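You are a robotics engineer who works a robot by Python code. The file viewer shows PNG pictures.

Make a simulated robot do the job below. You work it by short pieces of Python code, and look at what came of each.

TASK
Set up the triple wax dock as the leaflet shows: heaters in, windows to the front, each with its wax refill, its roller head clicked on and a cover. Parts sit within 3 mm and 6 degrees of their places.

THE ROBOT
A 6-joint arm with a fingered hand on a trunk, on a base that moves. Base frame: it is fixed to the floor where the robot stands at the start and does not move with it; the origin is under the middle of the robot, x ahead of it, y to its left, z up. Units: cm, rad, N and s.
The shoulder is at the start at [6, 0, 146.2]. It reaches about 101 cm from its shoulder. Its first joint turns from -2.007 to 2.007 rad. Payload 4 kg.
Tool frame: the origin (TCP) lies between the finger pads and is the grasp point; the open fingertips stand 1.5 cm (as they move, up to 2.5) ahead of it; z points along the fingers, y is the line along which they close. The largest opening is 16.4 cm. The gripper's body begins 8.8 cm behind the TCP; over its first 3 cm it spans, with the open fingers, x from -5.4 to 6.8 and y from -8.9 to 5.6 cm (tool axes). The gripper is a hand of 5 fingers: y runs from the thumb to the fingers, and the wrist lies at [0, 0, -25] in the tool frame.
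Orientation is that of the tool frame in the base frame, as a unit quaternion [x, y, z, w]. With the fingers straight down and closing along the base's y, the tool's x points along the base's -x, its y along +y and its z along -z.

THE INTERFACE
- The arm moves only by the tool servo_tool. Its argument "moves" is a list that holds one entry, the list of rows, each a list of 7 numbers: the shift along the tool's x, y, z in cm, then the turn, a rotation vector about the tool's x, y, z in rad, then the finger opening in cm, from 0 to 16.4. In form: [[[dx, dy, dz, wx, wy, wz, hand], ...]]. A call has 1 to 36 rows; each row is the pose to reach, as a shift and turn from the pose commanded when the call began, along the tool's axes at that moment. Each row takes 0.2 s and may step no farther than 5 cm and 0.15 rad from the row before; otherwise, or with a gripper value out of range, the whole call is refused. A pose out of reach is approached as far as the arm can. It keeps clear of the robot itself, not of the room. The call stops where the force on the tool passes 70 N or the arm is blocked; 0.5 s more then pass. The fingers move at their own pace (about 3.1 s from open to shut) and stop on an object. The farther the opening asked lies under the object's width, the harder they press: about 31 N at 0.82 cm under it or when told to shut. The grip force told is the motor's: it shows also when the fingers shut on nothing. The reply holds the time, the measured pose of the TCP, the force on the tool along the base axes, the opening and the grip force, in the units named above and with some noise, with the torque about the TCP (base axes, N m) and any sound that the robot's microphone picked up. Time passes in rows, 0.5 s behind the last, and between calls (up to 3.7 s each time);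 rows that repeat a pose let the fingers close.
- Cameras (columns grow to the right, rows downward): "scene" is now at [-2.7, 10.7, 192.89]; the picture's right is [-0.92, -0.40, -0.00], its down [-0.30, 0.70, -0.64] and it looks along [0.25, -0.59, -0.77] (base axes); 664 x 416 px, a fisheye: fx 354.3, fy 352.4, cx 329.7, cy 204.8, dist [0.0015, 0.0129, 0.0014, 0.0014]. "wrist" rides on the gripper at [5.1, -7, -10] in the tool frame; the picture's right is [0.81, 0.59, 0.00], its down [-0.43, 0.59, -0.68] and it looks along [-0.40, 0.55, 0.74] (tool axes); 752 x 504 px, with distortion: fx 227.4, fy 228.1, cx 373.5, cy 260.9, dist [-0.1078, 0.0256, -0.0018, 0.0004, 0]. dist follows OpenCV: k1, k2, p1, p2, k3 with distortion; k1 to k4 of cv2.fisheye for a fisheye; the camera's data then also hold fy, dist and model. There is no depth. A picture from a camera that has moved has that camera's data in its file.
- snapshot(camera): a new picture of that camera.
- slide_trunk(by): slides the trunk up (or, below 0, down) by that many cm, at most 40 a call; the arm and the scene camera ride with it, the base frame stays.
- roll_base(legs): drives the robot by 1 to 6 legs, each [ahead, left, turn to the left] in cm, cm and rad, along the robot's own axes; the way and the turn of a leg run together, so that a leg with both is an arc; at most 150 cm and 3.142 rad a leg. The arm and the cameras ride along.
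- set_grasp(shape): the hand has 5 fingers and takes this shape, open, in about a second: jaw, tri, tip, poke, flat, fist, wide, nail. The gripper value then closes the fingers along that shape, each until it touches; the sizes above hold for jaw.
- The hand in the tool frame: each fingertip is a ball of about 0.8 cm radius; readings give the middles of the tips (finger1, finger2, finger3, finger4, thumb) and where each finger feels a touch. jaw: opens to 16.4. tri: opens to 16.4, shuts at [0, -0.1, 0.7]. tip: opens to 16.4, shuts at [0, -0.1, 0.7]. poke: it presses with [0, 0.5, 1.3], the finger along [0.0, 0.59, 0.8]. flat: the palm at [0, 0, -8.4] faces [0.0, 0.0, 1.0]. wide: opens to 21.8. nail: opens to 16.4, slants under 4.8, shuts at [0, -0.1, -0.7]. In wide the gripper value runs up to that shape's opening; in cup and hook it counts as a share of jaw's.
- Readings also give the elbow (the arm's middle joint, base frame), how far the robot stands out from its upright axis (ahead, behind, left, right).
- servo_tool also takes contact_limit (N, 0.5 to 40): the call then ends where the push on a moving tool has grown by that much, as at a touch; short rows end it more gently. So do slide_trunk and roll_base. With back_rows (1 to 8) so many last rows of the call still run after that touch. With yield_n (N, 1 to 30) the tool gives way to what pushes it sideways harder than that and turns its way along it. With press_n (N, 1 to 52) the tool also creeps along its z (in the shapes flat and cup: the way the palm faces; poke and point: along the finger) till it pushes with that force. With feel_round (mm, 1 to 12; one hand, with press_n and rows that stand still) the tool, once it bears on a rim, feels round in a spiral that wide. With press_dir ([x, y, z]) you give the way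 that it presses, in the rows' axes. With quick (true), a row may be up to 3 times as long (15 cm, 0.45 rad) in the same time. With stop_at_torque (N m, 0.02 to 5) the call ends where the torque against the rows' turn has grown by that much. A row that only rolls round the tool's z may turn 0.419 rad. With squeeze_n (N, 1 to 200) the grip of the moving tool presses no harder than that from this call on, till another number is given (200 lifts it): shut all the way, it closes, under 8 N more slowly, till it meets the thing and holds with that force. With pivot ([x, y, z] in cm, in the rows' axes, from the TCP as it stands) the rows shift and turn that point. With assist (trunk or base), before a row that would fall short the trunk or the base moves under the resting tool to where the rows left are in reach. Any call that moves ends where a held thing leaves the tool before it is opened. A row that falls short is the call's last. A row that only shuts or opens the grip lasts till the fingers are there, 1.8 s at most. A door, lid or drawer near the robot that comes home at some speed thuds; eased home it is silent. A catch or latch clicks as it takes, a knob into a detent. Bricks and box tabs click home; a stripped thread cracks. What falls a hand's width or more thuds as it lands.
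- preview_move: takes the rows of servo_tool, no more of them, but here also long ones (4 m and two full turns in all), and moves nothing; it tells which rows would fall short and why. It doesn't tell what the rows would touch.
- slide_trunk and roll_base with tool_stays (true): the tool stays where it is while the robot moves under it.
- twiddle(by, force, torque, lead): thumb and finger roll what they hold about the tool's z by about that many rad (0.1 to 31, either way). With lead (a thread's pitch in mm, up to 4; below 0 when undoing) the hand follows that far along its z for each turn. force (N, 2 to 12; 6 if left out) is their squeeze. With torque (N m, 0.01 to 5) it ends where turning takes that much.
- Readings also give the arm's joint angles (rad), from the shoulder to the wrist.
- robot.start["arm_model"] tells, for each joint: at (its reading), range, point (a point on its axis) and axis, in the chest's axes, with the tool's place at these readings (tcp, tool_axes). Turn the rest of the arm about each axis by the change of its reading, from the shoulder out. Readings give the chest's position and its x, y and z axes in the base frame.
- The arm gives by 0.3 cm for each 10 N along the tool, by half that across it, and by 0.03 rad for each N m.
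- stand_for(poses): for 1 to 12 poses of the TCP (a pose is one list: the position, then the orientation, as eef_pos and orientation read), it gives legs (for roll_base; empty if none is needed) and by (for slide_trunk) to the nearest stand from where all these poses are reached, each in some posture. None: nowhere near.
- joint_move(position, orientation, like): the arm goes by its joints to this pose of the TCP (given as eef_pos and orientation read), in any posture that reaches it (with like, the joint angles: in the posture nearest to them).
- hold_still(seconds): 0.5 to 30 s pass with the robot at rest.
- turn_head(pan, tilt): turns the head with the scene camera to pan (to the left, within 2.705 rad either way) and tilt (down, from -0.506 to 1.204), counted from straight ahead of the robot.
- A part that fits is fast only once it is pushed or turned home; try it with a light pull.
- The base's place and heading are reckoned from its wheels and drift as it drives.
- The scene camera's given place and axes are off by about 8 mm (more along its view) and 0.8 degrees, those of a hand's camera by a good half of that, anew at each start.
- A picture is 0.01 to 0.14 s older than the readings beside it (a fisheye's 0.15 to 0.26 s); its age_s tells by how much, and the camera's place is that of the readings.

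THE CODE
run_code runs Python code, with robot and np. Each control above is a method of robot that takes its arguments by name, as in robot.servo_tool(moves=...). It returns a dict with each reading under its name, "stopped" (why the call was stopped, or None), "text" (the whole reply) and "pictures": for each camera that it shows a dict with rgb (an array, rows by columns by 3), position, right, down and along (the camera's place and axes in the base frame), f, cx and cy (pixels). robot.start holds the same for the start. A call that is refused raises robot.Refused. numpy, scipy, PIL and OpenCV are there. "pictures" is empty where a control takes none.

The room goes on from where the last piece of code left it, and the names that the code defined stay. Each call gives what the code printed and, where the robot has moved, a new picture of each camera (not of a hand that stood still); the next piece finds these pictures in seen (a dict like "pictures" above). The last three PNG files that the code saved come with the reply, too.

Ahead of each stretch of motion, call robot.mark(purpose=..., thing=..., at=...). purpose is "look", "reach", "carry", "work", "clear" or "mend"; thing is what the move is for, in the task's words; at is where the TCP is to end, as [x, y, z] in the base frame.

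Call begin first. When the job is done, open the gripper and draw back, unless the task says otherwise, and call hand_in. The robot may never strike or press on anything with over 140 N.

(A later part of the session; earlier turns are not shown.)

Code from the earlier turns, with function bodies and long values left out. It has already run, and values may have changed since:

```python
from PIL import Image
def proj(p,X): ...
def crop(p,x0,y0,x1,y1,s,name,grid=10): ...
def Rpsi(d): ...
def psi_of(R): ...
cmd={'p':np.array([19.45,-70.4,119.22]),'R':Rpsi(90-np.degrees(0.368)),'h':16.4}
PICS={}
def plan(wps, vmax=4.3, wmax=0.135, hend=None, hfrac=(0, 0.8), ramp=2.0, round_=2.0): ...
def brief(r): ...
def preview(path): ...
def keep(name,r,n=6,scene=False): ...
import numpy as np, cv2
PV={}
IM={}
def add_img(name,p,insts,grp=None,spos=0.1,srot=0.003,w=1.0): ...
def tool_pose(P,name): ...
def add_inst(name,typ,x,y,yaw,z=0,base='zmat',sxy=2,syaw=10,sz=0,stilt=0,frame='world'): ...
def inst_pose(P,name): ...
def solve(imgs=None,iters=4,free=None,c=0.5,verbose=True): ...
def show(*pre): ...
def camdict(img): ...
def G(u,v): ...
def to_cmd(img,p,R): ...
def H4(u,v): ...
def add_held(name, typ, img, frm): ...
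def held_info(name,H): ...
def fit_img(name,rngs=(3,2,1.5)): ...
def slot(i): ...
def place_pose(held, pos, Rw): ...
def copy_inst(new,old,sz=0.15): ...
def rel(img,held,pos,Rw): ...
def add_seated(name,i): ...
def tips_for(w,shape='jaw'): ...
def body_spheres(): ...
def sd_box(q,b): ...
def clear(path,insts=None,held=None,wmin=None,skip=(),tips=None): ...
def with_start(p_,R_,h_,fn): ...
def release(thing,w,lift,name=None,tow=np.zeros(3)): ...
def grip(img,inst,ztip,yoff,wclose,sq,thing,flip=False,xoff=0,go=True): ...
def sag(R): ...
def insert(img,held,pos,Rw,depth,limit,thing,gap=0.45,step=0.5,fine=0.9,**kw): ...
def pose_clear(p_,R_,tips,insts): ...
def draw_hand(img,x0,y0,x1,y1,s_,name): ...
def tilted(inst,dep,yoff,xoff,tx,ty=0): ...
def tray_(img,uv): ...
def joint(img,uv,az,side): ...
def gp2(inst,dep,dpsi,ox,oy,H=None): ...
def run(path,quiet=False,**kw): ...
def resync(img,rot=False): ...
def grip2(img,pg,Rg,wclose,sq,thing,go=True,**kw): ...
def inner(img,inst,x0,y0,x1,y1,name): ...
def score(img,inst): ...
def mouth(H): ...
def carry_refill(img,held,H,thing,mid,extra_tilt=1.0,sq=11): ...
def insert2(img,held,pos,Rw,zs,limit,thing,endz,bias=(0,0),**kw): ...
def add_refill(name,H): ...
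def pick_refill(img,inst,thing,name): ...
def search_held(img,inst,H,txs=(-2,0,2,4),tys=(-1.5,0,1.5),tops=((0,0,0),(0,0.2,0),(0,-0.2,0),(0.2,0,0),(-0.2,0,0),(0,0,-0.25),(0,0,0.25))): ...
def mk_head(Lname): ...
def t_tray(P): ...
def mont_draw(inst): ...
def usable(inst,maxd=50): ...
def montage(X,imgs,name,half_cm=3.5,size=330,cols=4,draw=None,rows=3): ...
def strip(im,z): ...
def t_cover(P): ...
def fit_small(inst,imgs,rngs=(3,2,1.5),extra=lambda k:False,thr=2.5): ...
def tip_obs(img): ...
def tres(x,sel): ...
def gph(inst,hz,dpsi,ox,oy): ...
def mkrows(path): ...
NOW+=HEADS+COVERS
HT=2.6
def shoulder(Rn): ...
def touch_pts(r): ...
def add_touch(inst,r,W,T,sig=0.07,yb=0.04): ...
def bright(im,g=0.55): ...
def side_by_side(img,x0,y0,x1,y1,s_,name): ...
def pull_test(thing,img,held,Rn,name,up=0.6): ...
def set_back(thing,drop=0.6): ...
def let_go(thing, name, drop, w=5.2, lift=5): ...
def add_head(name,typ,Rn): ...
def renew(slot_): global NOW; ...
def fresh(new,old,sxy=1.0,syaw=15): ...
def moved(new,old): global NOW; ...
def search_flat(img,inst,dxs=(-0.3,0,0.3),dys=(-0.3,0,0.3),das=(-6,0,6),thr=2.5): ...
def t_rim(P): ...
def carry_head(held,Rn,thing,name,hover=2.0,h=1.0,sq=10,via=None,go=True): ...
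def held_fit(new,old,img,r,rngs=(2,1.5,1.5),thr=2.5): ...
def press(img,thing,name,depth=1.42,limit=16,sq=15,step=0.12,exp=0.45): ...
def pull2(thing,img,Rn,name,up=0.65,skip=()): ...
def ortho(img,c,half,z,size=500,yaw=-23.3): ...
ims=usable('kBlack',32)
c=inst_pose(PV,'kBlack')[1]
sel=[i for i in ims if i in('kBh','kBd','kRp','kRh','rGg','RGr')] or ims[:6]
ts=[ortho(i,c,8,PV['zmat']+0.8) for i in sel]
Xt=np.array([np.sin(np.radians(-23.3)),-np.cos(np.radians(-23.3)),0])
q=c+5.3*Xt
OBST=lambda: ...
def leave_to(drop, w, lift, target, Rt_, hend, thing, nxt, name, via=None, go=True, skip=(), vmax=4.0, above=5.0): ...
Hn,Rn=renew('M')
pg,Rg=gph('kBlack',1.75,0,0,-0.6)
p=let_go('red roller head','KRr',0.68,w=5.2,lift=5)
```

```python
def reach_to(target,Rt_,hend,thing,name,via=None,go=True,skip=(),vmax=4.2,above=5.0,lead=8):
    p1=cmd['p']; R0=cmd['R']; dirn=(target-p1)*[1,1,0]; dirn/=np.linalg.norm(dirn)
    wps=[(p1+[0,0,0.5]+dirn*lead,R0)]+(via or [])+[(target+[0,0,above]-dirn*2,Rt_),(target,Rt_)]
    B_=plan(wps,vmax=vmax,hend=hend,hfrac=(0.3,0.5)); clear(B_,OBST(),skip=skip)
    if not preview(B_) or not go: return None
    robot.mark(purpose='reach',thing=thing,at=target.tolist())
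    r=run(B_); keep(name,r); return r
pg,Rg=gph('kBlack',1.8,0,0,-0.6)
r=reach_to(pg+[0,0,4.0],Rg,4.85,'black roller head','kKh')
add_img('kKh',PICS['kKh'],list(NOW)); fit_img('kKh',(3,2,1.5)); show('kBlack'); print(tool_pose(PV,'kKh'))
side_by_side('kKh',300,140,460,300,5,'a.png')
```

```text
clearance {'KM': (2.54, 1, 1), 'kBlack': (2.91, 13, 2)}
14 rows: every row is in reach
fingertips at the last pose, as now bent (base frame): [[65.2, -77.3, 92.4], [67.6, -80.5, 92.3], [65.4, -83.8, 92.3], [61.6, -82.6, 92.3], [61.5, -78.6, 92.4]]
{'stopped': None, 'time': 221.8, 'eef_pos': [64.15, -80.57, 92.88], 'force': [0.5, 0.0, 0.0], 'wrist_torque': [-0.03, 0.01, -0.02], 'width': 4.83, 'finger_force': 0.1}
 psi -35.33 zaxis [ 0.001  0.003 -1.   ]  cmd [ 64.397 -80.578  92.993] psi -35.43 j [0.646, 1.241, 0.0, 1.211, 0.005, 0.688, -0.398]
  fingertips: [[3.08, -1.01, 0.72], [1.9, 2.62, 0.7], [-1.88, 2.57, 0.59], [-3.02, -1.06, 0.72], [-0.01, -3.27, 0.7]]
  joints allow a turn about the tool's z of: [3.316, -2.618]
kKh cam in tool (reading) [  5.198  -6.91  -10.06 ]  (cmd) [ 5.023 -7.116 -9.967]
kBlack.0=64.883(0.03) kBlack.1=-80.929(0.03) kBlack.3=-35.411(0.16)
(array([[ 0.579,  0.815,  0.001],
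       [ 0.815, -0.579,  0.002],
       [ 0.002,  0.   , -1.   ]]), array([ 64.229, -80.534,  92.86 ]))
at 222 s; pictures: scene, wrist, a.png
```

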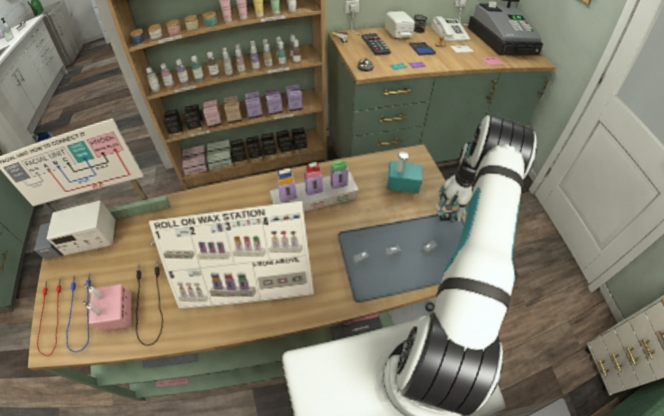

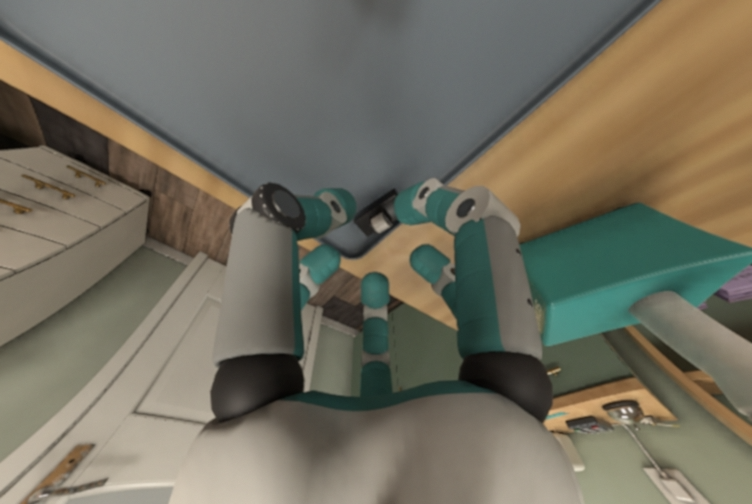

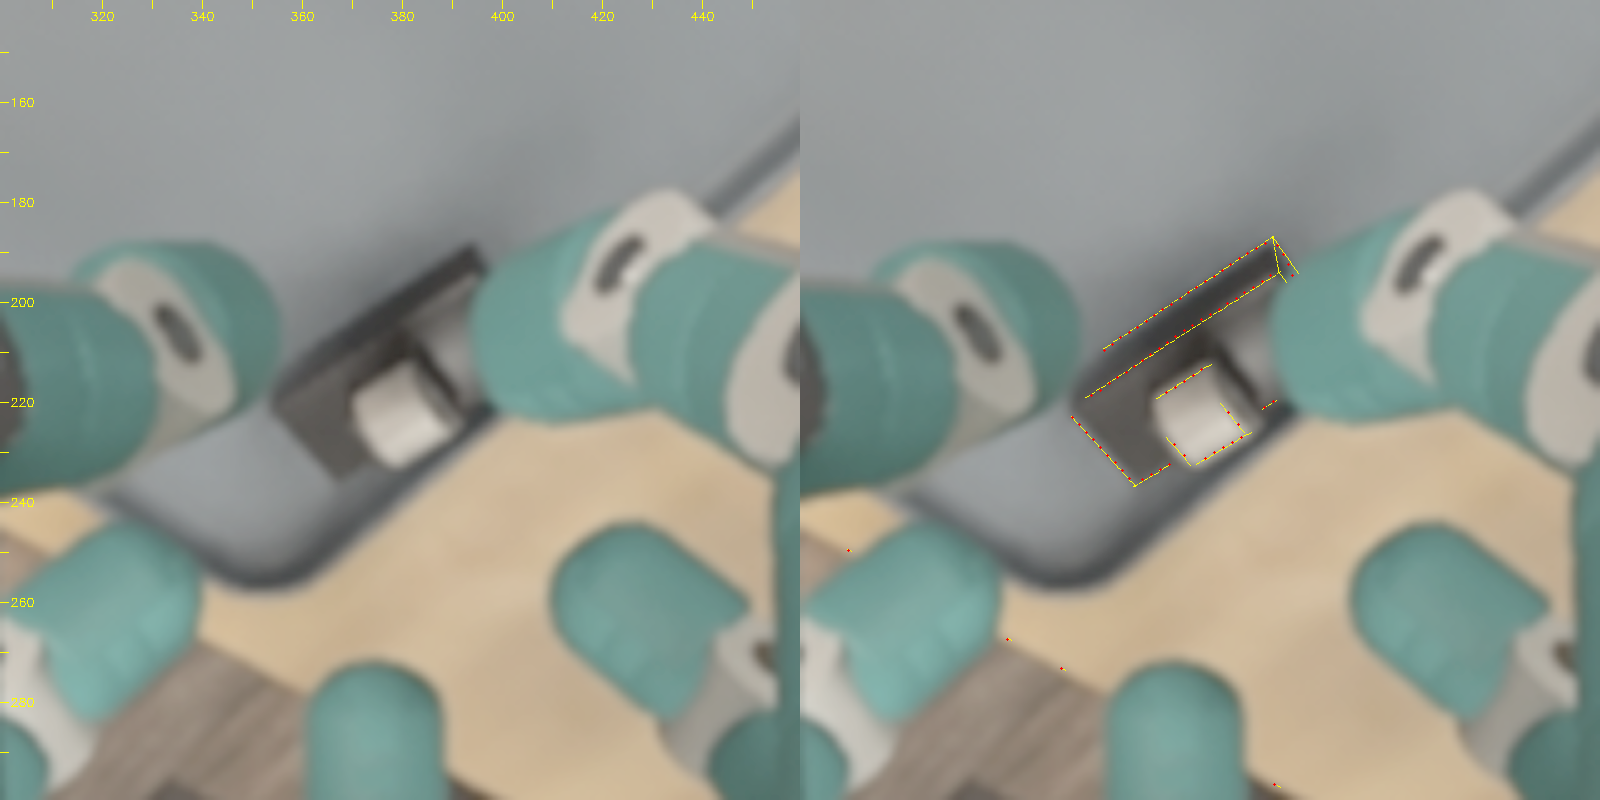

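```python
tips=r['fingertips']
Ro,to=inst_pose(PV,'kBlack'); pg,Rg=gph('kBlack',1.78,0,0,-0.55); pc,Rc=to_cmd('kKh',pg,Rg); h=cmd['h']; d=-Ro[:,1]
path=plan([(pc+[0,0,2],Rc),(pc+[0,0,0.3],Rc)],vmax=1.5)
offs=[(0.12,0.05),(0.4,0),(0.8,0),(1.25,0),(1.7,0),(2.15,0),(2.6,0),(3.0,0),(3.3,0),(3.35,0)]
path+=[(pc+d*a_+[0,0,z],Rc,h) for a_,z in offs]
path+=[(pc+d*3.1,Rc,h),(pc+d*2.7+[0,0,-0.05],Rc,5.3),(pc+d*2.3+[0,0,-0.15],Rc,5.3),(pc+d*2.15+[0,0,-0.2],Rc,5.3)]
clear([(q[0]+pg-pc,q[1],q[2]) for q in path],OBST(),tips=tips,skip=('kBlack',))
print(pose_clear(pg,Rg,tips,['kBlack','rimB']))
if preview(path):
    robot.mark(purpose='reach',thing='black roller head',at=(pg+d*2.15+[0,0,-0.2]).tolist())
    r=run(path,contact_limit=4); p=keep('kKl',r)
    crop(p,300,170,460,330,6,'a.png')
```

```text
clearance {'rimB': (0.13, 6, 1), 'tray': (0.61, 17), 'rimR': (1.62, 4, 3)}
{'kBlack': np.float64(0.4), 'rimB': np.float64(0.23)}
18 rows: every row is in reach
fingertips at the last pose, as now bent (base frame): [[63.7, -76.3, 88.2], [65.9, -79.4, 88.2], [63.7, -82.5, 88.4], [60.1, -81.3, 88.2], [60.1, -77.5, 88.2]]
{'stopped': None, 'time': 226.5, 'eef_pos': [62.84, -79.38, 88.9], 'force': [-0.2, 0.7, 0.2], 'wrist_torque': [0.02, 0.01, 0.04], 'width': 5.18, 'finger_force': 0.0}
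 psi -35.33 zaxis [ 0.001  0.003 -1.   ]  cmd [ 62.85  -79.408  88.908] psi -35.42 j [0.656, 1.295, 0.0, 1.232, 0.005, 0.614, -0.41]
  fingertips: [[3.27, -1.14, 0.7], [2.01, 2.76, 0.74], [-2.01, 2.74, 0.65], [-3.19, -1.14, 0.7], [-0.03, -3.36, 0.71]]
  joints allow a turn about the tool's z of: [3.316, -2.618]
kKl cam in tool (reading) [  5.077  -6.996 -10.15 ]  (cmd) [  5.032  -7.021 -10.172]
at 227 s; pictures: scene, wrist, a.png
```

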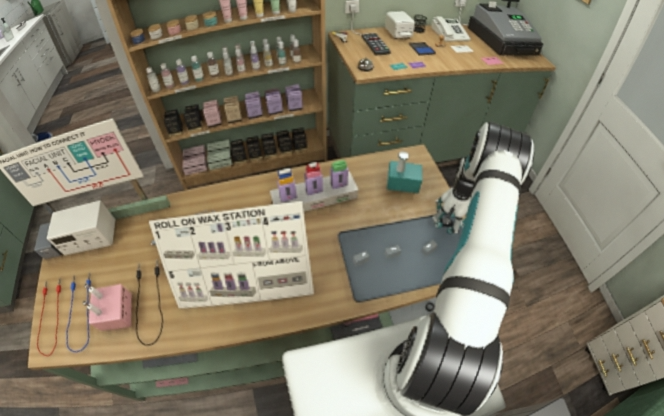

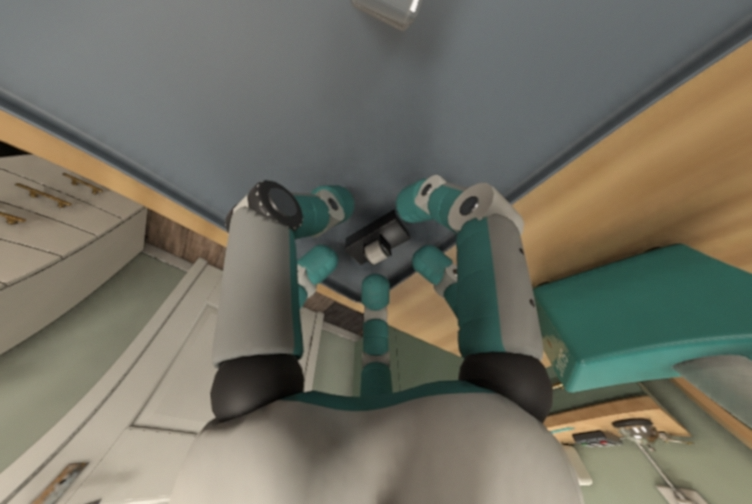

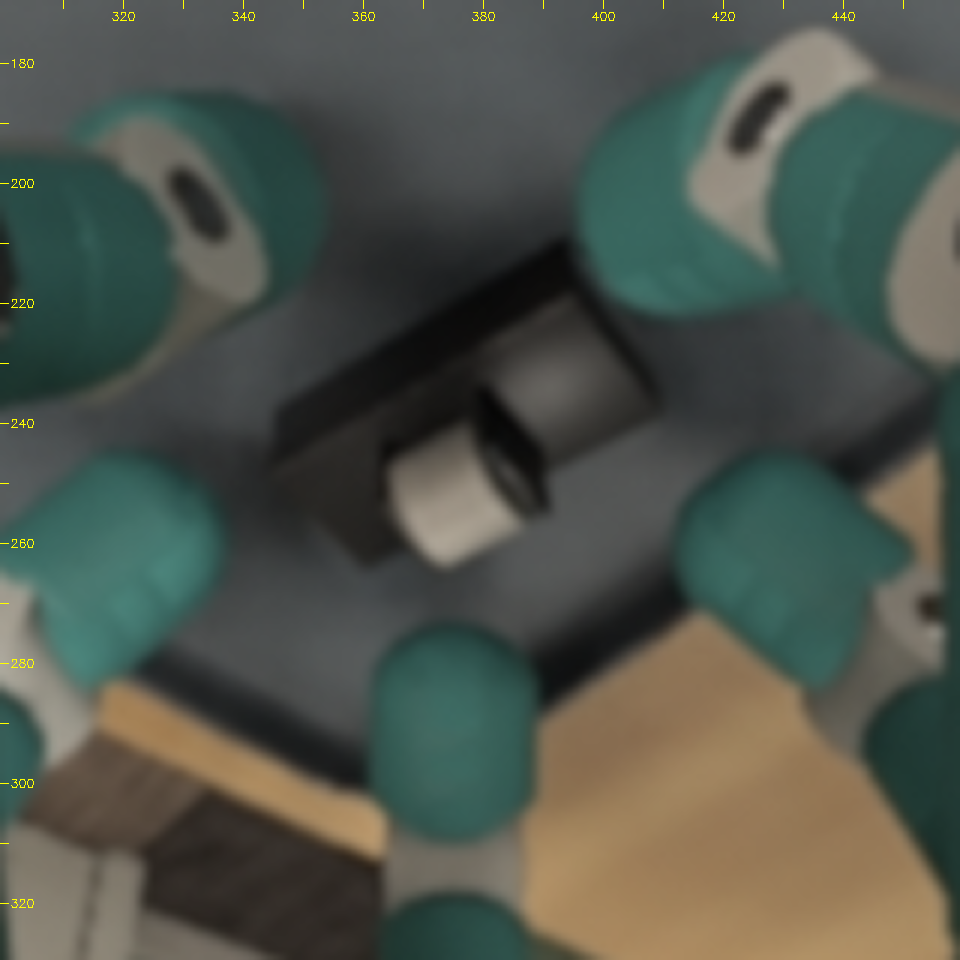

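```python
moved('kBlack2','kBlack'); PV['kBlack2.0']+=d[0]*2.7; PV['kBlack2.1']+=d[1]*2.7
add_img('kKl',PICS['kKl'],list(NOW))
search_flat('kKl','kBlack2',das=(-4,0,4))
fit_img('kKl',(2,1.5)); show('kBlack2')
Rt,tt=tool_pose(PV,'kKl'); Ro,to=inst_pose(PV,'kBlack2'); print(tt, (tt-to)@Ro, psi_of(Rt))
tips=r['fingertips']
print(np.round((np.array(tips)@Rt.T+tt-to)@Ro,2).tolist())
side_by_side('kKl',300,170,460,330,5,'a.png')
for oy in(0,0.15,0.3):
    pg,Rg=gph('kBlack2',0.88,0,0,oy); print(oy,pose_clear(pg,Rg,tips,['kBlack2','rimB','rimR']))
```

```text
[(73, [63.02, -79.61, 0.0, -36.37, 0.0, 0.0]), (68, [63.06, -79.55, 0.0, -36.54, 0.0, 0.0]), (64, [63.0, -79.64, 0.0, -36.33, 0.0, 0.0])]
kBlack2.0=62.984(0.03) kBlack2.1=-79.523(0.03) kBlack2.3=-36.293(0.56)
[ 62.794 -79.377  88.928] [-0.005 -0.24   2.43 ] -35.332057259624435
[[-3.26, -1.43, 1.74], [-2.06, 2.49, 1.7], [1.96, 2.53, 1.77], [3.2, -1.33, 1.72], [0.08, -3.6, 1.72]]
0 {'kBlack2': np.float64(0.32), 'rimB': np.float64(-0.32), 'rimR': np.float64(1.15)}
0.15 {'kBlack2': np.float64(0.3), 'rimB': np.float64(-0.38), 'rimR': np.float64(1.13)}
0.3 {'kBlack2': np.float64(0.3), 'rimB': np.float64(-0.5), 'rimR': np.float64(1.1)}
at 227 s; pictures: a.png
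```

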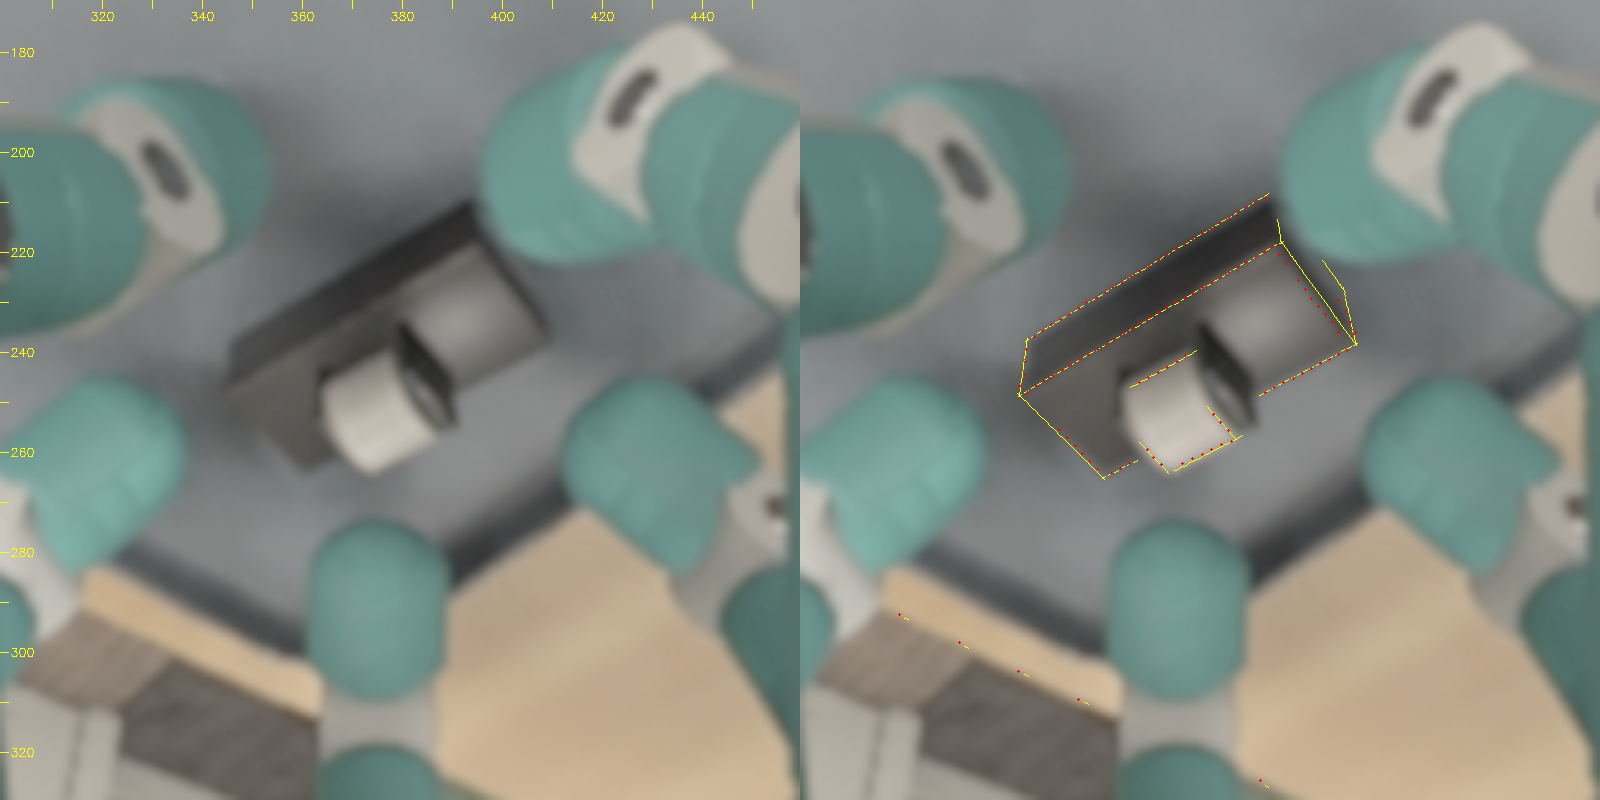

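```python
Rg=Rpsi(-35.9)
seq=[(-0.4,1.5),(-0.7,1.22),(-1.05,1.08),(-1.45,1.05),(-1.8,1.05),(-1.92,1.05),(-1.85,1.05),(-1.45,1.0),(-1.0,0.95),(-0.7,0.92),(-0.62,0.9)]
real=[(to+Ro[:,1]*y+[0,0,z+0.7],Rg,4.85) for y,z in seq]
path=[to_cmd('kKl',q[0],q[1])+(q[2],) for q in real]
clear(real,OBST(),skip=('kBlack2',))
robot.mark(purpose='reach',thing='black roller head',at=real[-1][0].tolist())
r=run(path,contact_limit=4); p=keep('kKl2',r)
moved('kBlack3','kBlack2'); PV['kBlack3.0']+=d[0]*0.85; PV['kBlack3.1']+=d[1]*0.85
add_img('kKl2',PICS['kKl2'],list(NOW))
search_flat('kKl2','kBlack3',das=(-4,0,4))
fit_img('kKl2',(2,1.5)); show('kBlack3')
Rt,tt=tool_pose(PV,'kKl2'); Ro,to=inst_pose(PV,'kBlack3'); print(tt, (tt-to)@Ro, psi_of(Rt))
tips=r['fingertips']
print(np.round((np.array(tips)@Rt.T+tt-to)@Ro,2).tolist())
side_by_side('kKl2',300,170,460,330,5,'a.png')
```

```text
clearance {'tray': (-0.02, 10), 'rimB': (0.23, 10, 1), 'rimR': (1.33, 10, 3), 'c3': (3.9, 5, 0)}
{'stopped': None, 'time': 228.9, 'eef_pos': [62.39, -79.18, 88.21], 'force': [0.3, 0.0, 0.9], 'wrist_torque': [0.02, -0.01, 0.0], 'width': 5.0, 'finger_force': 0.0}
 psi -36.00 zaxis [-0.005 -0.003 -1.   ]  cmd [ 62.541 -79.187  88.078] psi -35.99 j [0.654, 1.307, 0.0, 1.232, -0.009, 0.599, -0.387]
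  fingertips: [[3.15, -1.09, 0.62], [1.95, 2.56, 0.5], [-1.94, 2.58, 0.53], [-3.19, -1.01, 0.72], [-0.03, -3.32, 0.58]]
  joints allow a turn about the tool's z of: [3.316, -2.618]
kKl2 cam in tool (reading) [ 5.121 -6.925 -9.859]  (cmd) [  5.03   -7.029 -10.009]
[(73, [62.12, -78.94, 0.0, -36.38, 0.0, 0.0]), (70, [62.07, -79.02, 0.0, -35.97, 0.0, 0.0]), (70, [62.07, -79.01, 0.0, -36.16, 0.0, 0.0])]
kBlack3.0=62.155(0.03) kBlack3.1=-78.967(0.03) kBlack3.3=-36.192(0.49)
[ 62.485 -79.192  88.148] [-0.012  0.399  1.651] -35.87948350265194
[[-3.15, -0.71, 1.02], [-1.98, 2.95, 1.14], [1.91, 2.99, 1.12], [3.18, -0.6, 0.94], [0.04, -2.92, 1.08]]
at 229 s; pictures: scene, wrist, a.png
```

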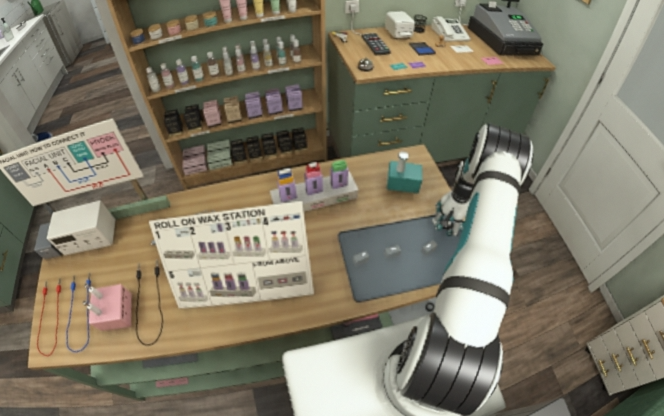

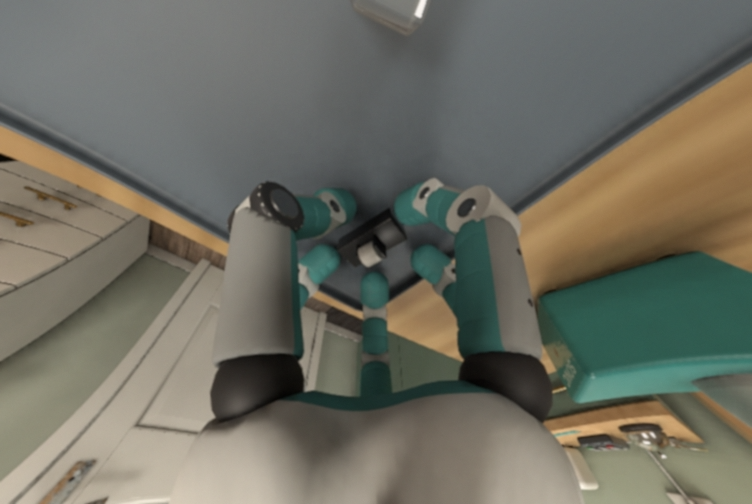

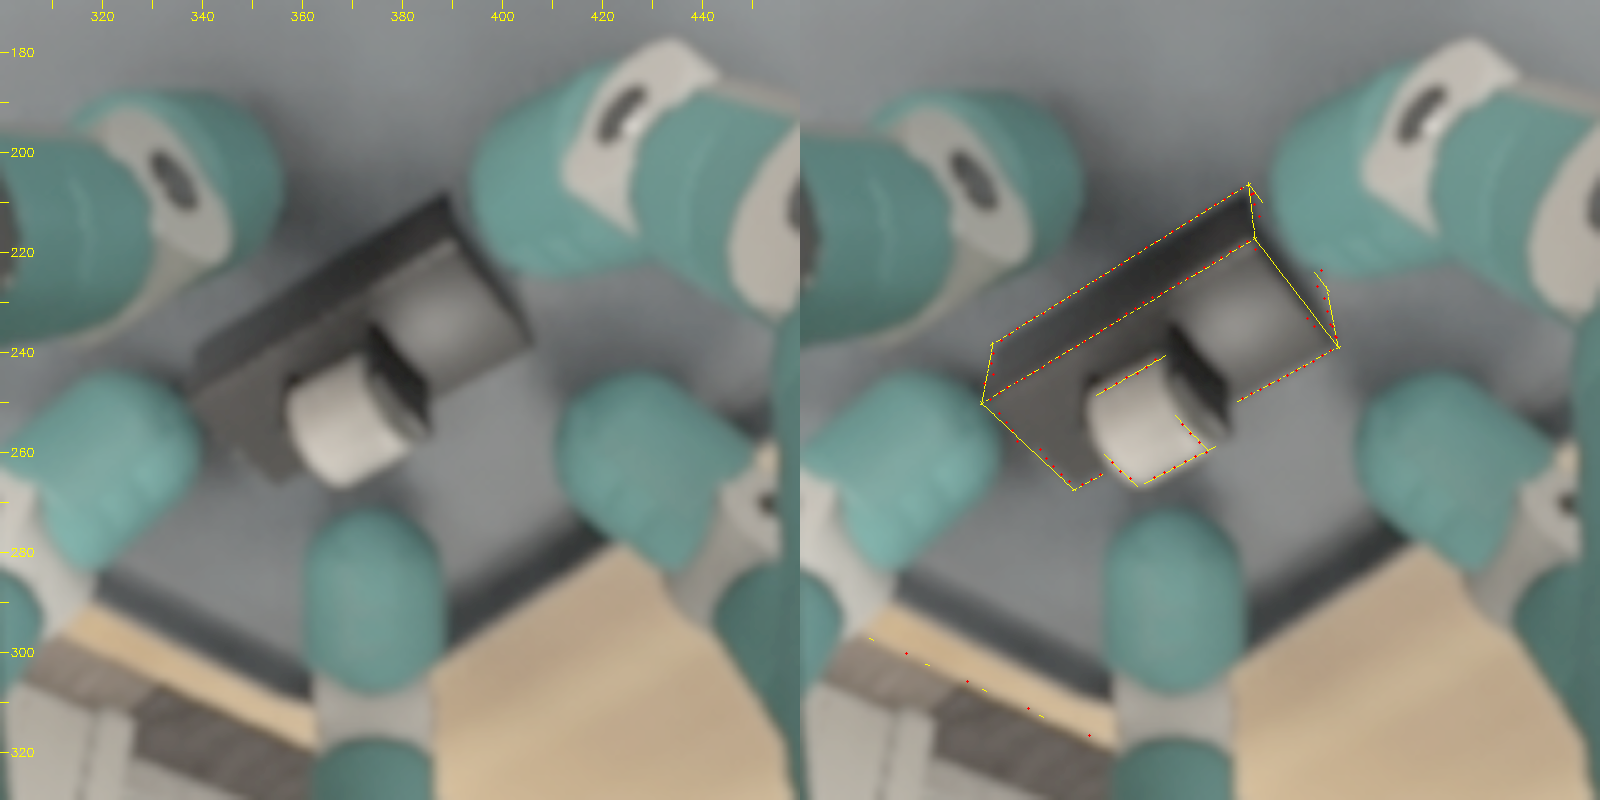

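```python
pg=to+Ro@np.array([0.0,0.28,1.5]); pc=cmd['p']+(pg-tt); Rc=cmd['R']
path=[(pc,Rc,4.85),(pc,Rc,4.85),(pc,Rc,3.1),(pc,Rc,3.1),(pc,Rc,1.3),(pc,Rc,1.3)]
robot.mark(purpose='reach',thing='black roller head',at=pg.tolist())
r=run(path,squeeze_n=6); p=keep('kKg',r)
crop(p,310,180,440,310,7,'a.png');
```

```text
{'stopped': None, 'time': 239.9, 'eef_pos': [62.28, -78.99, 88.03], 'force': [0.3, -0.6, 0.0], 'wrist_torque': [0.03, 0.01, 0.0], 'width': 3.7, 'finger_force': 6.2}
 psi -36.00 zaxis [-0.003 -0.004 -1.   ]  cmd [ 62.437 -79.127  87.928] psi -35.99 j [0.654, 1.311, 0.0, 1.234, -0.009, 0.595, -0.387]
  mean force: [0.02, 0.01, -0.18]
  fingertips: [[2.64, -0.73, 0.6], [1.11, 1.61, 0.38], [-1.09, 1.57, 0.31], [-2.54, -0.69, 0.59], [0.01, -2.11, 0.38]]
  touch: [[2.11, -0.69, 0.58], [1.14, 0.89, 0.39], [-1.11, 0.83, 0.37], [-1.97, -0.62, 0.68], -]
  joints allow a turn about the tool's z of: [3.316, -2.618]
kKg cam in tool (reading) [ 5.189 -6.868 -9.863]  (cmd) [ 5.191 -7.079 -9.971]
at 243 s; pictures: scene, wrist, a.png
```

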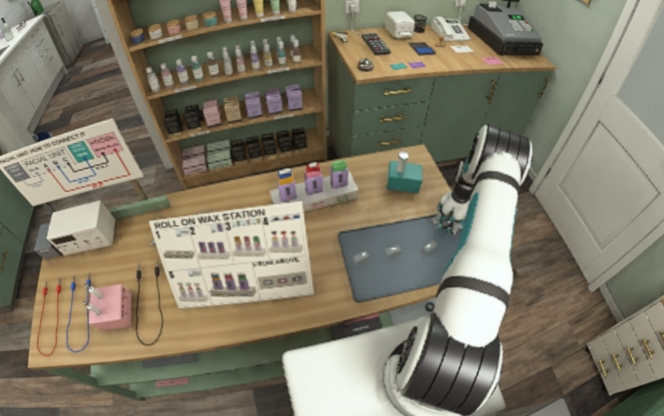

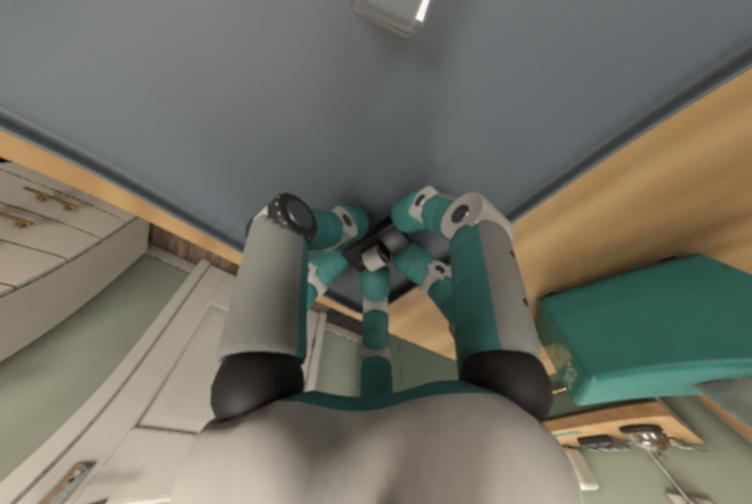

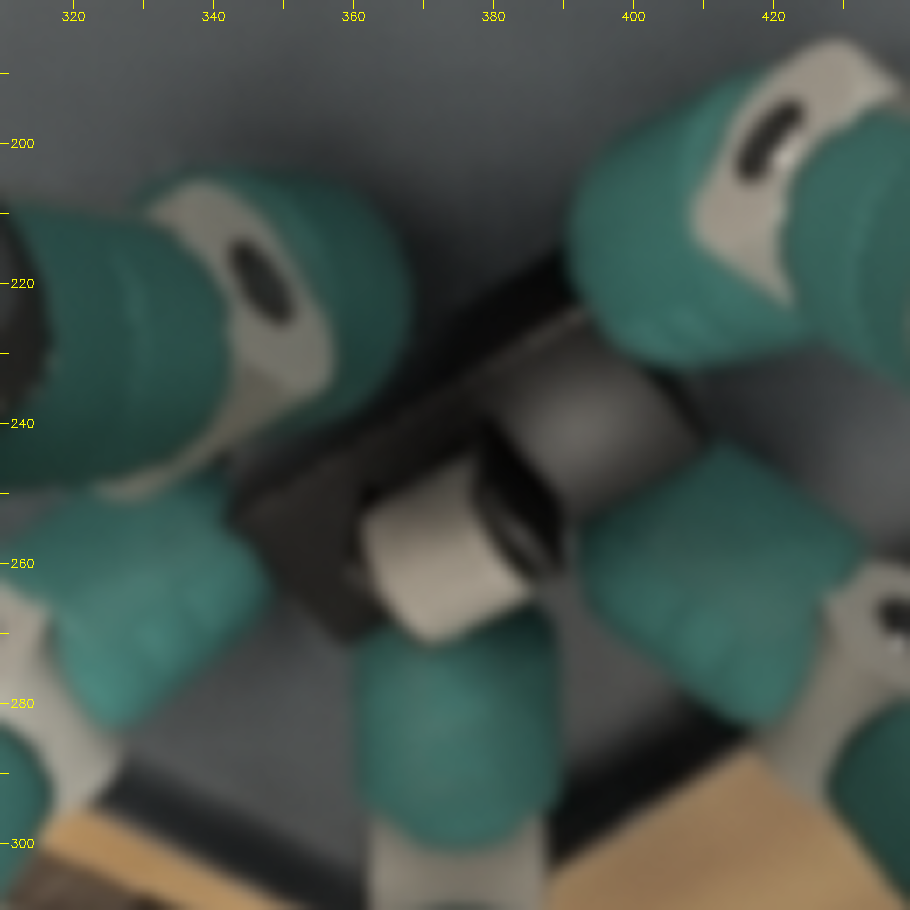

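```python
print(r['text'])
NOW.remove('kBlack3')
add_img('kKg',PICS['kKg'],[i for i in NOW]); fit_img('kKg',(2,1.5))
add_held('kK_1','headK','kKg','kBlack3'); IM['kKg']['insts'].append('kK_1'); add_touch('kK_1',r,'kW','kT')
held_info('kK_1',HT)
search_held('kKg','kK_1',HT,txs=(-4,0,4,8),tys=(0,))
solve(iters=2,verbose=False); held_info('kK_1',HT)
side_by_side('kKg',310,180,440,310,6,'a.png')
```

```text
time: 239.9
eef_pos: [62.28, -78.99, 88.03]
orientation: [0.891, 0.454, -0.002, 0.001]
force: [0.3, -0.6, 0.0]
mean force: [0.02, 0.01, -0.18]
wrist_torque: [0.03, 0.01, 0.0]
width: 3.7
finger_force: 6.2
shape: jaw
fingertips: [[2.64, -0.73, 0.6], [1.11, 1.61, 0.38], [-1.09, 1.57, 0.31], [-2.54, -0.69, 0.59], [0.01, -2.11, 0.38]]
touch: [[2.11, -0.69, 0.58], [1.14, 0.89, 0.39], [-1.11, 0.83, 0.37], [-1.97, -0.62, 0.68], -]
joint angles: [0.654, 1.311, 0.0, 1.234, -0.009, 0.595, -0.387]
elbow: [48.93, -56.77, 144.38]
joints allow a turn about the tool's z of: [3.316, -2.618]
trunk travel left (down, up): [-91.9, 7.1]
robot x, y, heading: [24.39, -24.41, -0.368]
stands out: [61.1, 33.3, 30.8, 43.7]
chest position: [25.14, -24.78, 139.02]
chest axes: [[0.9335, -0.3585, -0.0018], [0.3585, 0.9335, 0.0008], [0.0014, -0.0014, 1.0]]
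head pan, tilt: [-0.25, 0.92]
kK_1 bottom [-0.065 -0.159  1.503] top [-0.065 -0.159 -1.097] yaw -0.11 tilt x 0.00 y 0.00 sd [0, 0, 0, 0, 0, 0]
[(63, [-0.05, 0.06, 1.64, -0.33, 1.38, -0.3]), (63, [-0.05, 0.07, 1.63, -0.34, 1.65, -0.3]), (63, [-0.04, 0.07, 1.62, -0.24, 1.92, -0.43])]
kK_1 bottom [-0.025  0.044  1.614] top [-0.02  -0.03  -0.985] yaw -0.73 tilt x 1.64 y -0.10 sd [np.float64(0.04), np.float64(0.06), np.float64(0.07), np.float64(1.38), np.float64(1.29), np.float64(0.72)]
at 243 s; pictures: a.png
```

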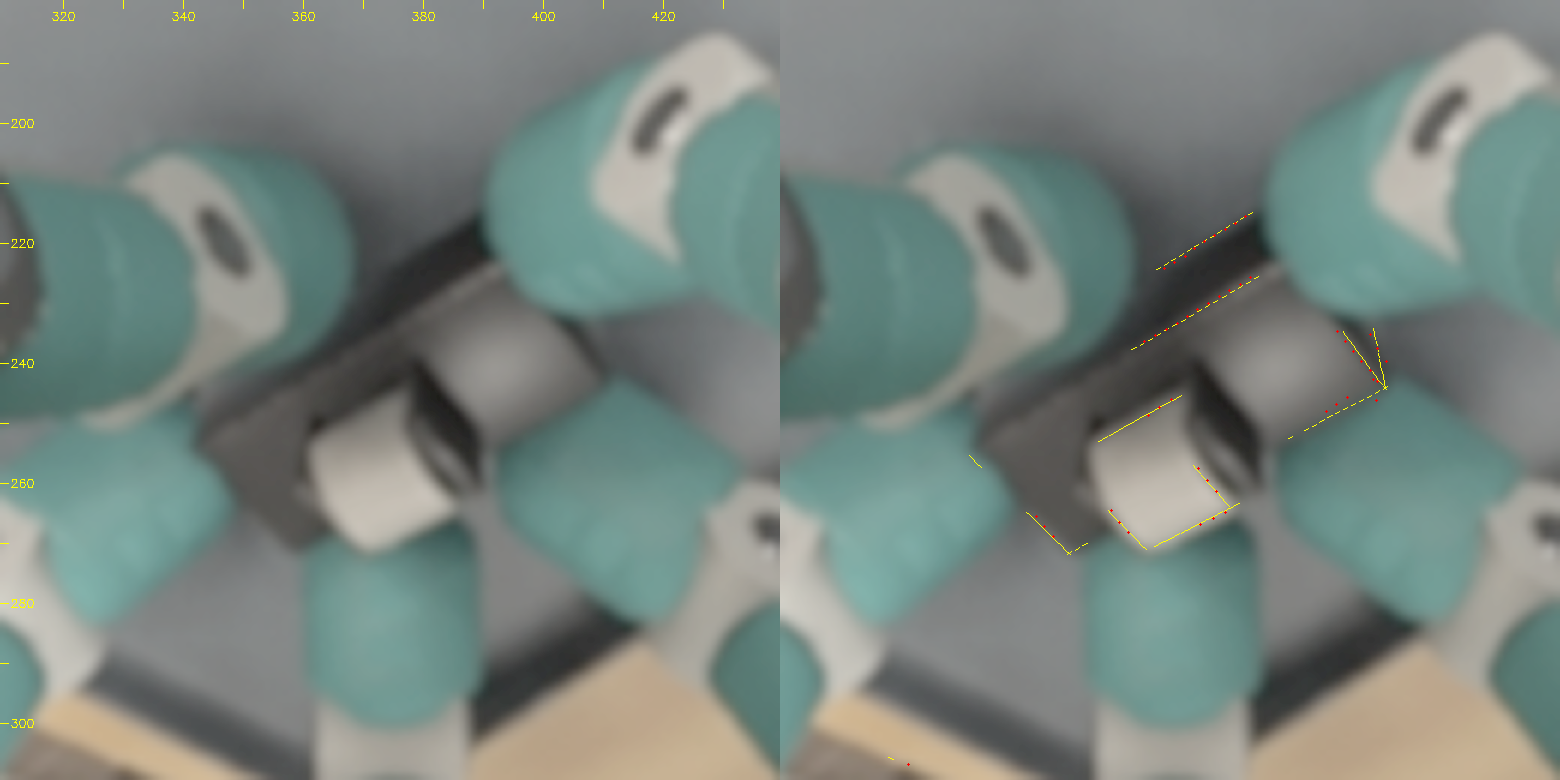

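```python
r=run([(cmd['p'],cmd['R'],0.9)],squeeze_n=11); p=keep('kKg2',r)
held_fit('kK_2','kK_1','kKg2',r,rngs=(2.5,2,1.5))
side_by_side('kKg2',310,180,440,310,6,'a.png')
```

```text
{'stopped': None, 'time': 245.9, 'eef_pos': [62.28, -78.99, 88.03], 'force': [0.4, -0.5, 0.3], 'wrist_torque': [0.01, -0.02, -0.05], 'width': 3.77, 'finger_force': 10.9}
 psi -36.00 zaxis [-0.003 -0.004 -1.   ]  cmd [ 62.437 -79.127  87.928] psi -35.99 j [0.654, 1.311, 0.0, 1.234, -0.009, 0.595, -0.387]
  mean force: [-0.46, 0.02, 0.22]
  fingertips: [[2.59, -0.68, 0.64], [1.03, 1.39, 0.17], [-1.02, 1.35, 0.25], [-2.54, -0.69, 0.59], [0.01, -1.81, 0.18]]
  touch: [[2.18, -0.64, 0.55], [1.02, 0.8, 0.37], [-0.96, 0.85, 0.39], [-2.0, -0.74, 0.61], [-0.02, -1.07, 0.43]]
  joints allow a turn about the tool's z of: [3.316, -2.618]
kKg2 cam in tool (reading) [ 5.189 -6.868 -9.863]  (cmd) [ 5.191 -7.079 -9.971]
kK_2 bottom [-0.046 -0.013  1.569] top [-0.041 -0.194 -1.025] yaw -1.87 tilt x 4.00 y 0.03 sd [np.float64(0.04), np.float64(0.06), np.float64(0.06), np.float64(1.33), np.float64(1.35), np.float64(0.65)]
at 246 s; pictures: scene, wrist, a.png
```

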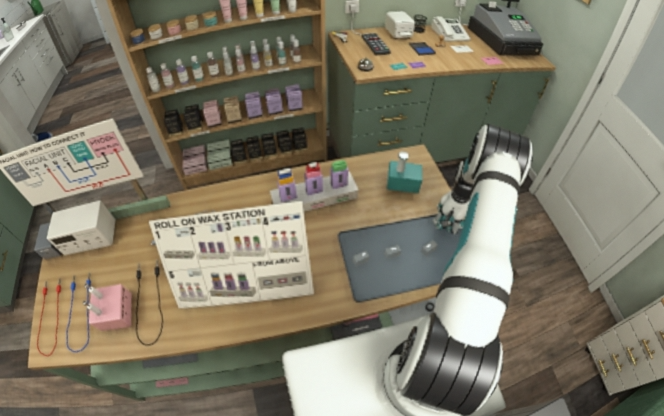

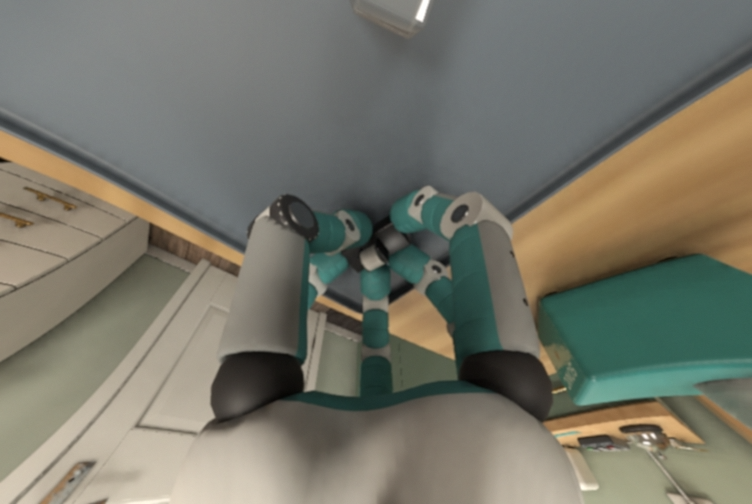

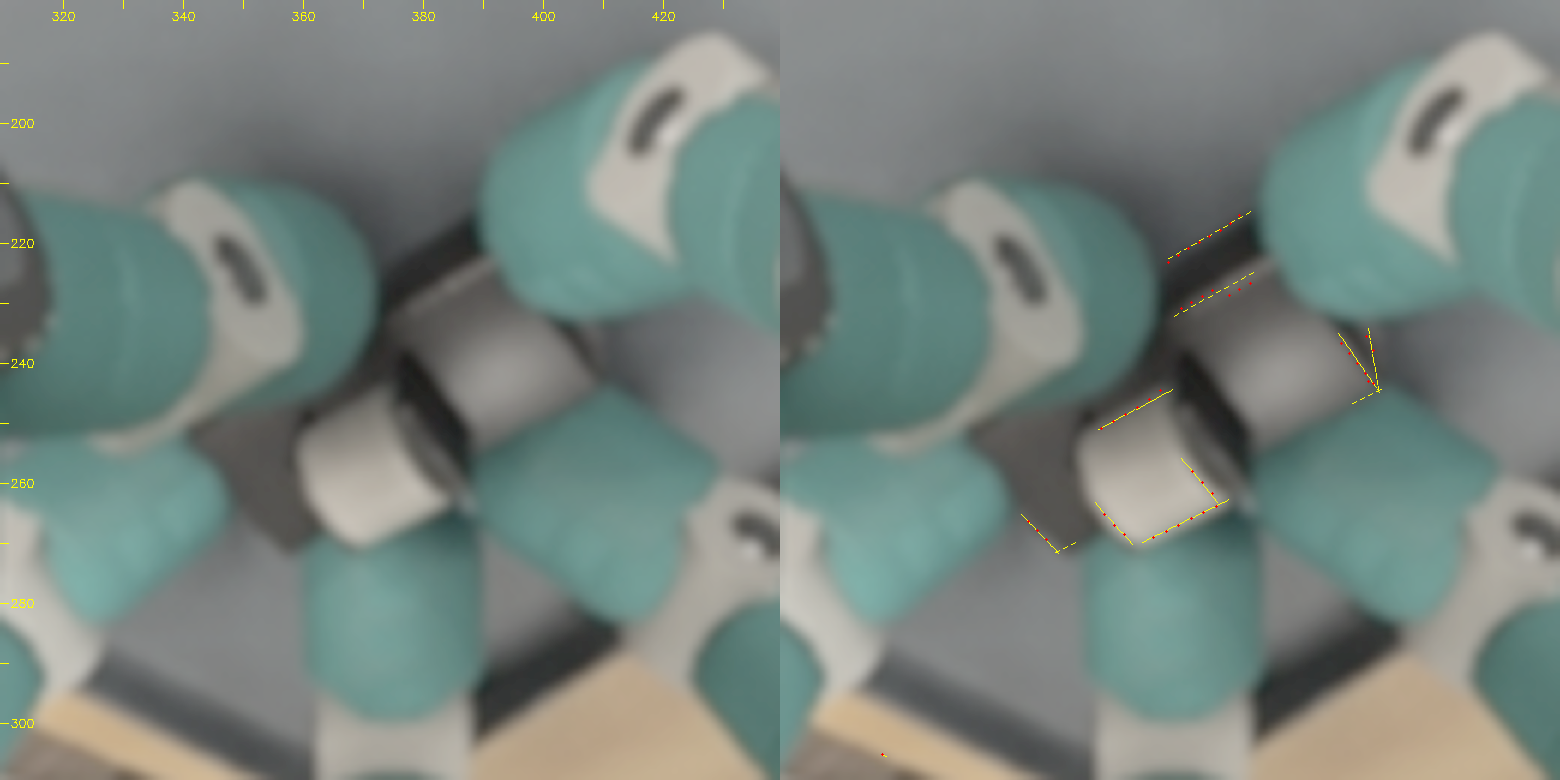

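```python
PV['kK_2.3']=-1.0; PV['kK_2.4']=3.5
r0=carry_head('kK_2','RR','black roller head','kKp',h=0.9,sq=11,go=False)
```

```text
clearance {'tray': (0.22, 0), 'RR': (1.4, 15, 6), 'rimB': (1.65, 0, 1), 'rimR': (1.83, 0, 3), 'KM': (2.83, 15, 0), 'RMx': (3.69, 15, 0)}
16 rows: every row is in reach
fingertips at the last pose, as now bent (base frame): [[95.7, -54.8, 104.6], [97.3, -56.9, 104.9], [96.7, -58.8, 104.9], [94.3, -59.7, 104.7], [93.9, -57.0, 105.1]]
at 246 s; pictures: scene, wrist
```

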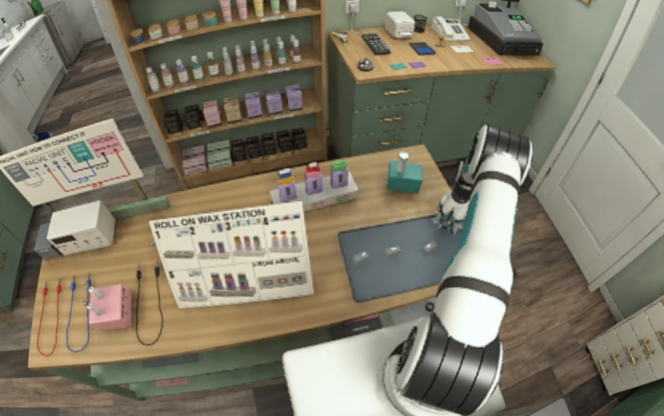

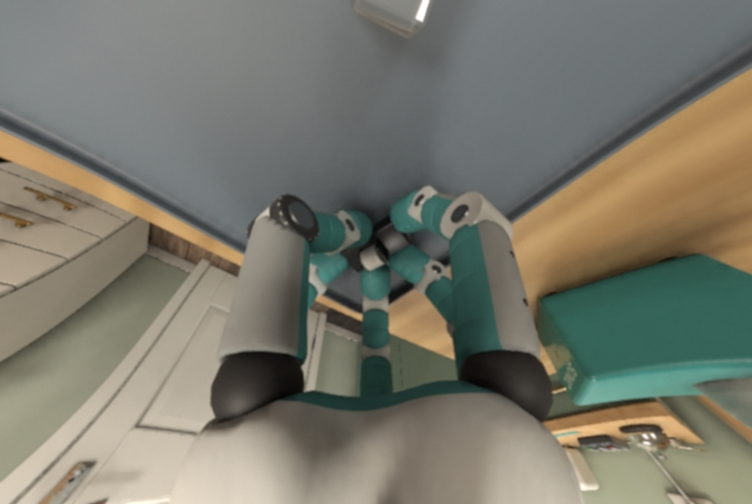

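```python
r=carry_head('kK_2','RR','black roller head','kKp',h=0.9,sq=11)
held_fit('kK_3','kK_2','kKp',r,rngs=(2,1.5,1.5))
pos,Rw=shoulder('RR'); print(pos); rel('kKp','kK_3',pos,Rw); show('RR','HR')
side_by_side('kKp',310,160,440,310,6,'a.png')
```

```text
clearance {'tray': (0.22, 0), 'RR': (1.4, 15, 6), 'rimB': (1.65, 0, 1), 'rimR': (1.83, 0, 3), 'KM': (2.83, 15, 0), 'RMx': (3.69, 15, 0)}
16 rows: every row is in reach
fingertips at the last pose, as now bent (base frame): [[95.7, -54.8, 104.6], [97.3, -56.9, 104.9], [96.7, -58.8, 104.9], [94.3, -59.7, 104.7], [93.9, -57.0, 105.1]]
{'stopped': None, 'time': 250.1, 'eef_pos': [95.81, -57.57, 105.17], 'force': [1.0, 0.6, 0.5], 'wrist_torque': [0.0, 0.01, 0.0], 'width': 3.66, 'finger_force': 10.7}
 psi -15.69 zaxis [-0.048  0.014 -0.999]  cmd [ 95.841 -57.472 105.144] psi -15.71 j [0.073, 1.311, 0.0, 0.707, -0.009, 1.171, -0.161]
  fingertips: [[2.59, -0.68, 0.64], [1.03, 1.39, 0.17], [-1.02, 1.35, 0.25], [-2.54, -0.69, 0.59], [0.01, -1.81, 0.18]]
  touch: [[2.12, -0.76, 0.65], [1.05, 0.77, 0.47], [-1.03, 0.77, 0.43], [-2.0, -0.61, 0.55], [0.07, -1.09, 0.41]]
  joints allow a turn about the tool's z of: [3.142, -2.793]
kKp cam in tool (reading) [  5.003  -6.815 -10.001]  (cmd) [  4.877  -6.837 -10.027]
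kK_3 bottom [0.036 0.05  1.417] top [ 0.024 -0.35  -1.152] yaw -0.92 tilt x 8.83 y 0.39 sd [np.float64(0.03), np.float64(0.05), np.float64(0.06), np.float64(0.98), np.float64(1.1), np.float64(0.57)]
[ 95.729 -57.502 101.424]
held underside vs target: offset [0.039 0.128 2.359] turn deg [5.892 0.482 0.048]
RR.0=0.001(0.04) RR.1=-0.021(0.04) RR.2=-0.003(0.02) RR.3=0.296(0.34) RR.4=0.009(0.21) RR.5=-0.179(0.20)
HR.0=-0.023(0.02) HR.1=0.020(0.02) HR.2=-0.004(0.01) HR.3=0.542(0.13) HR.4=0.032(0.10) HR.5=0.069(0.08) HRr.t0=0.004(0.02) HRr.t1=0.015(0.02) HRr.t2=0.003(0.02) HRr.r0=-0.000(0.00) HRr.r1=-0.002(0.00) HRr.r2=0.001(0.00)
at 250 s; pictures: scene, wrist, a.png
```

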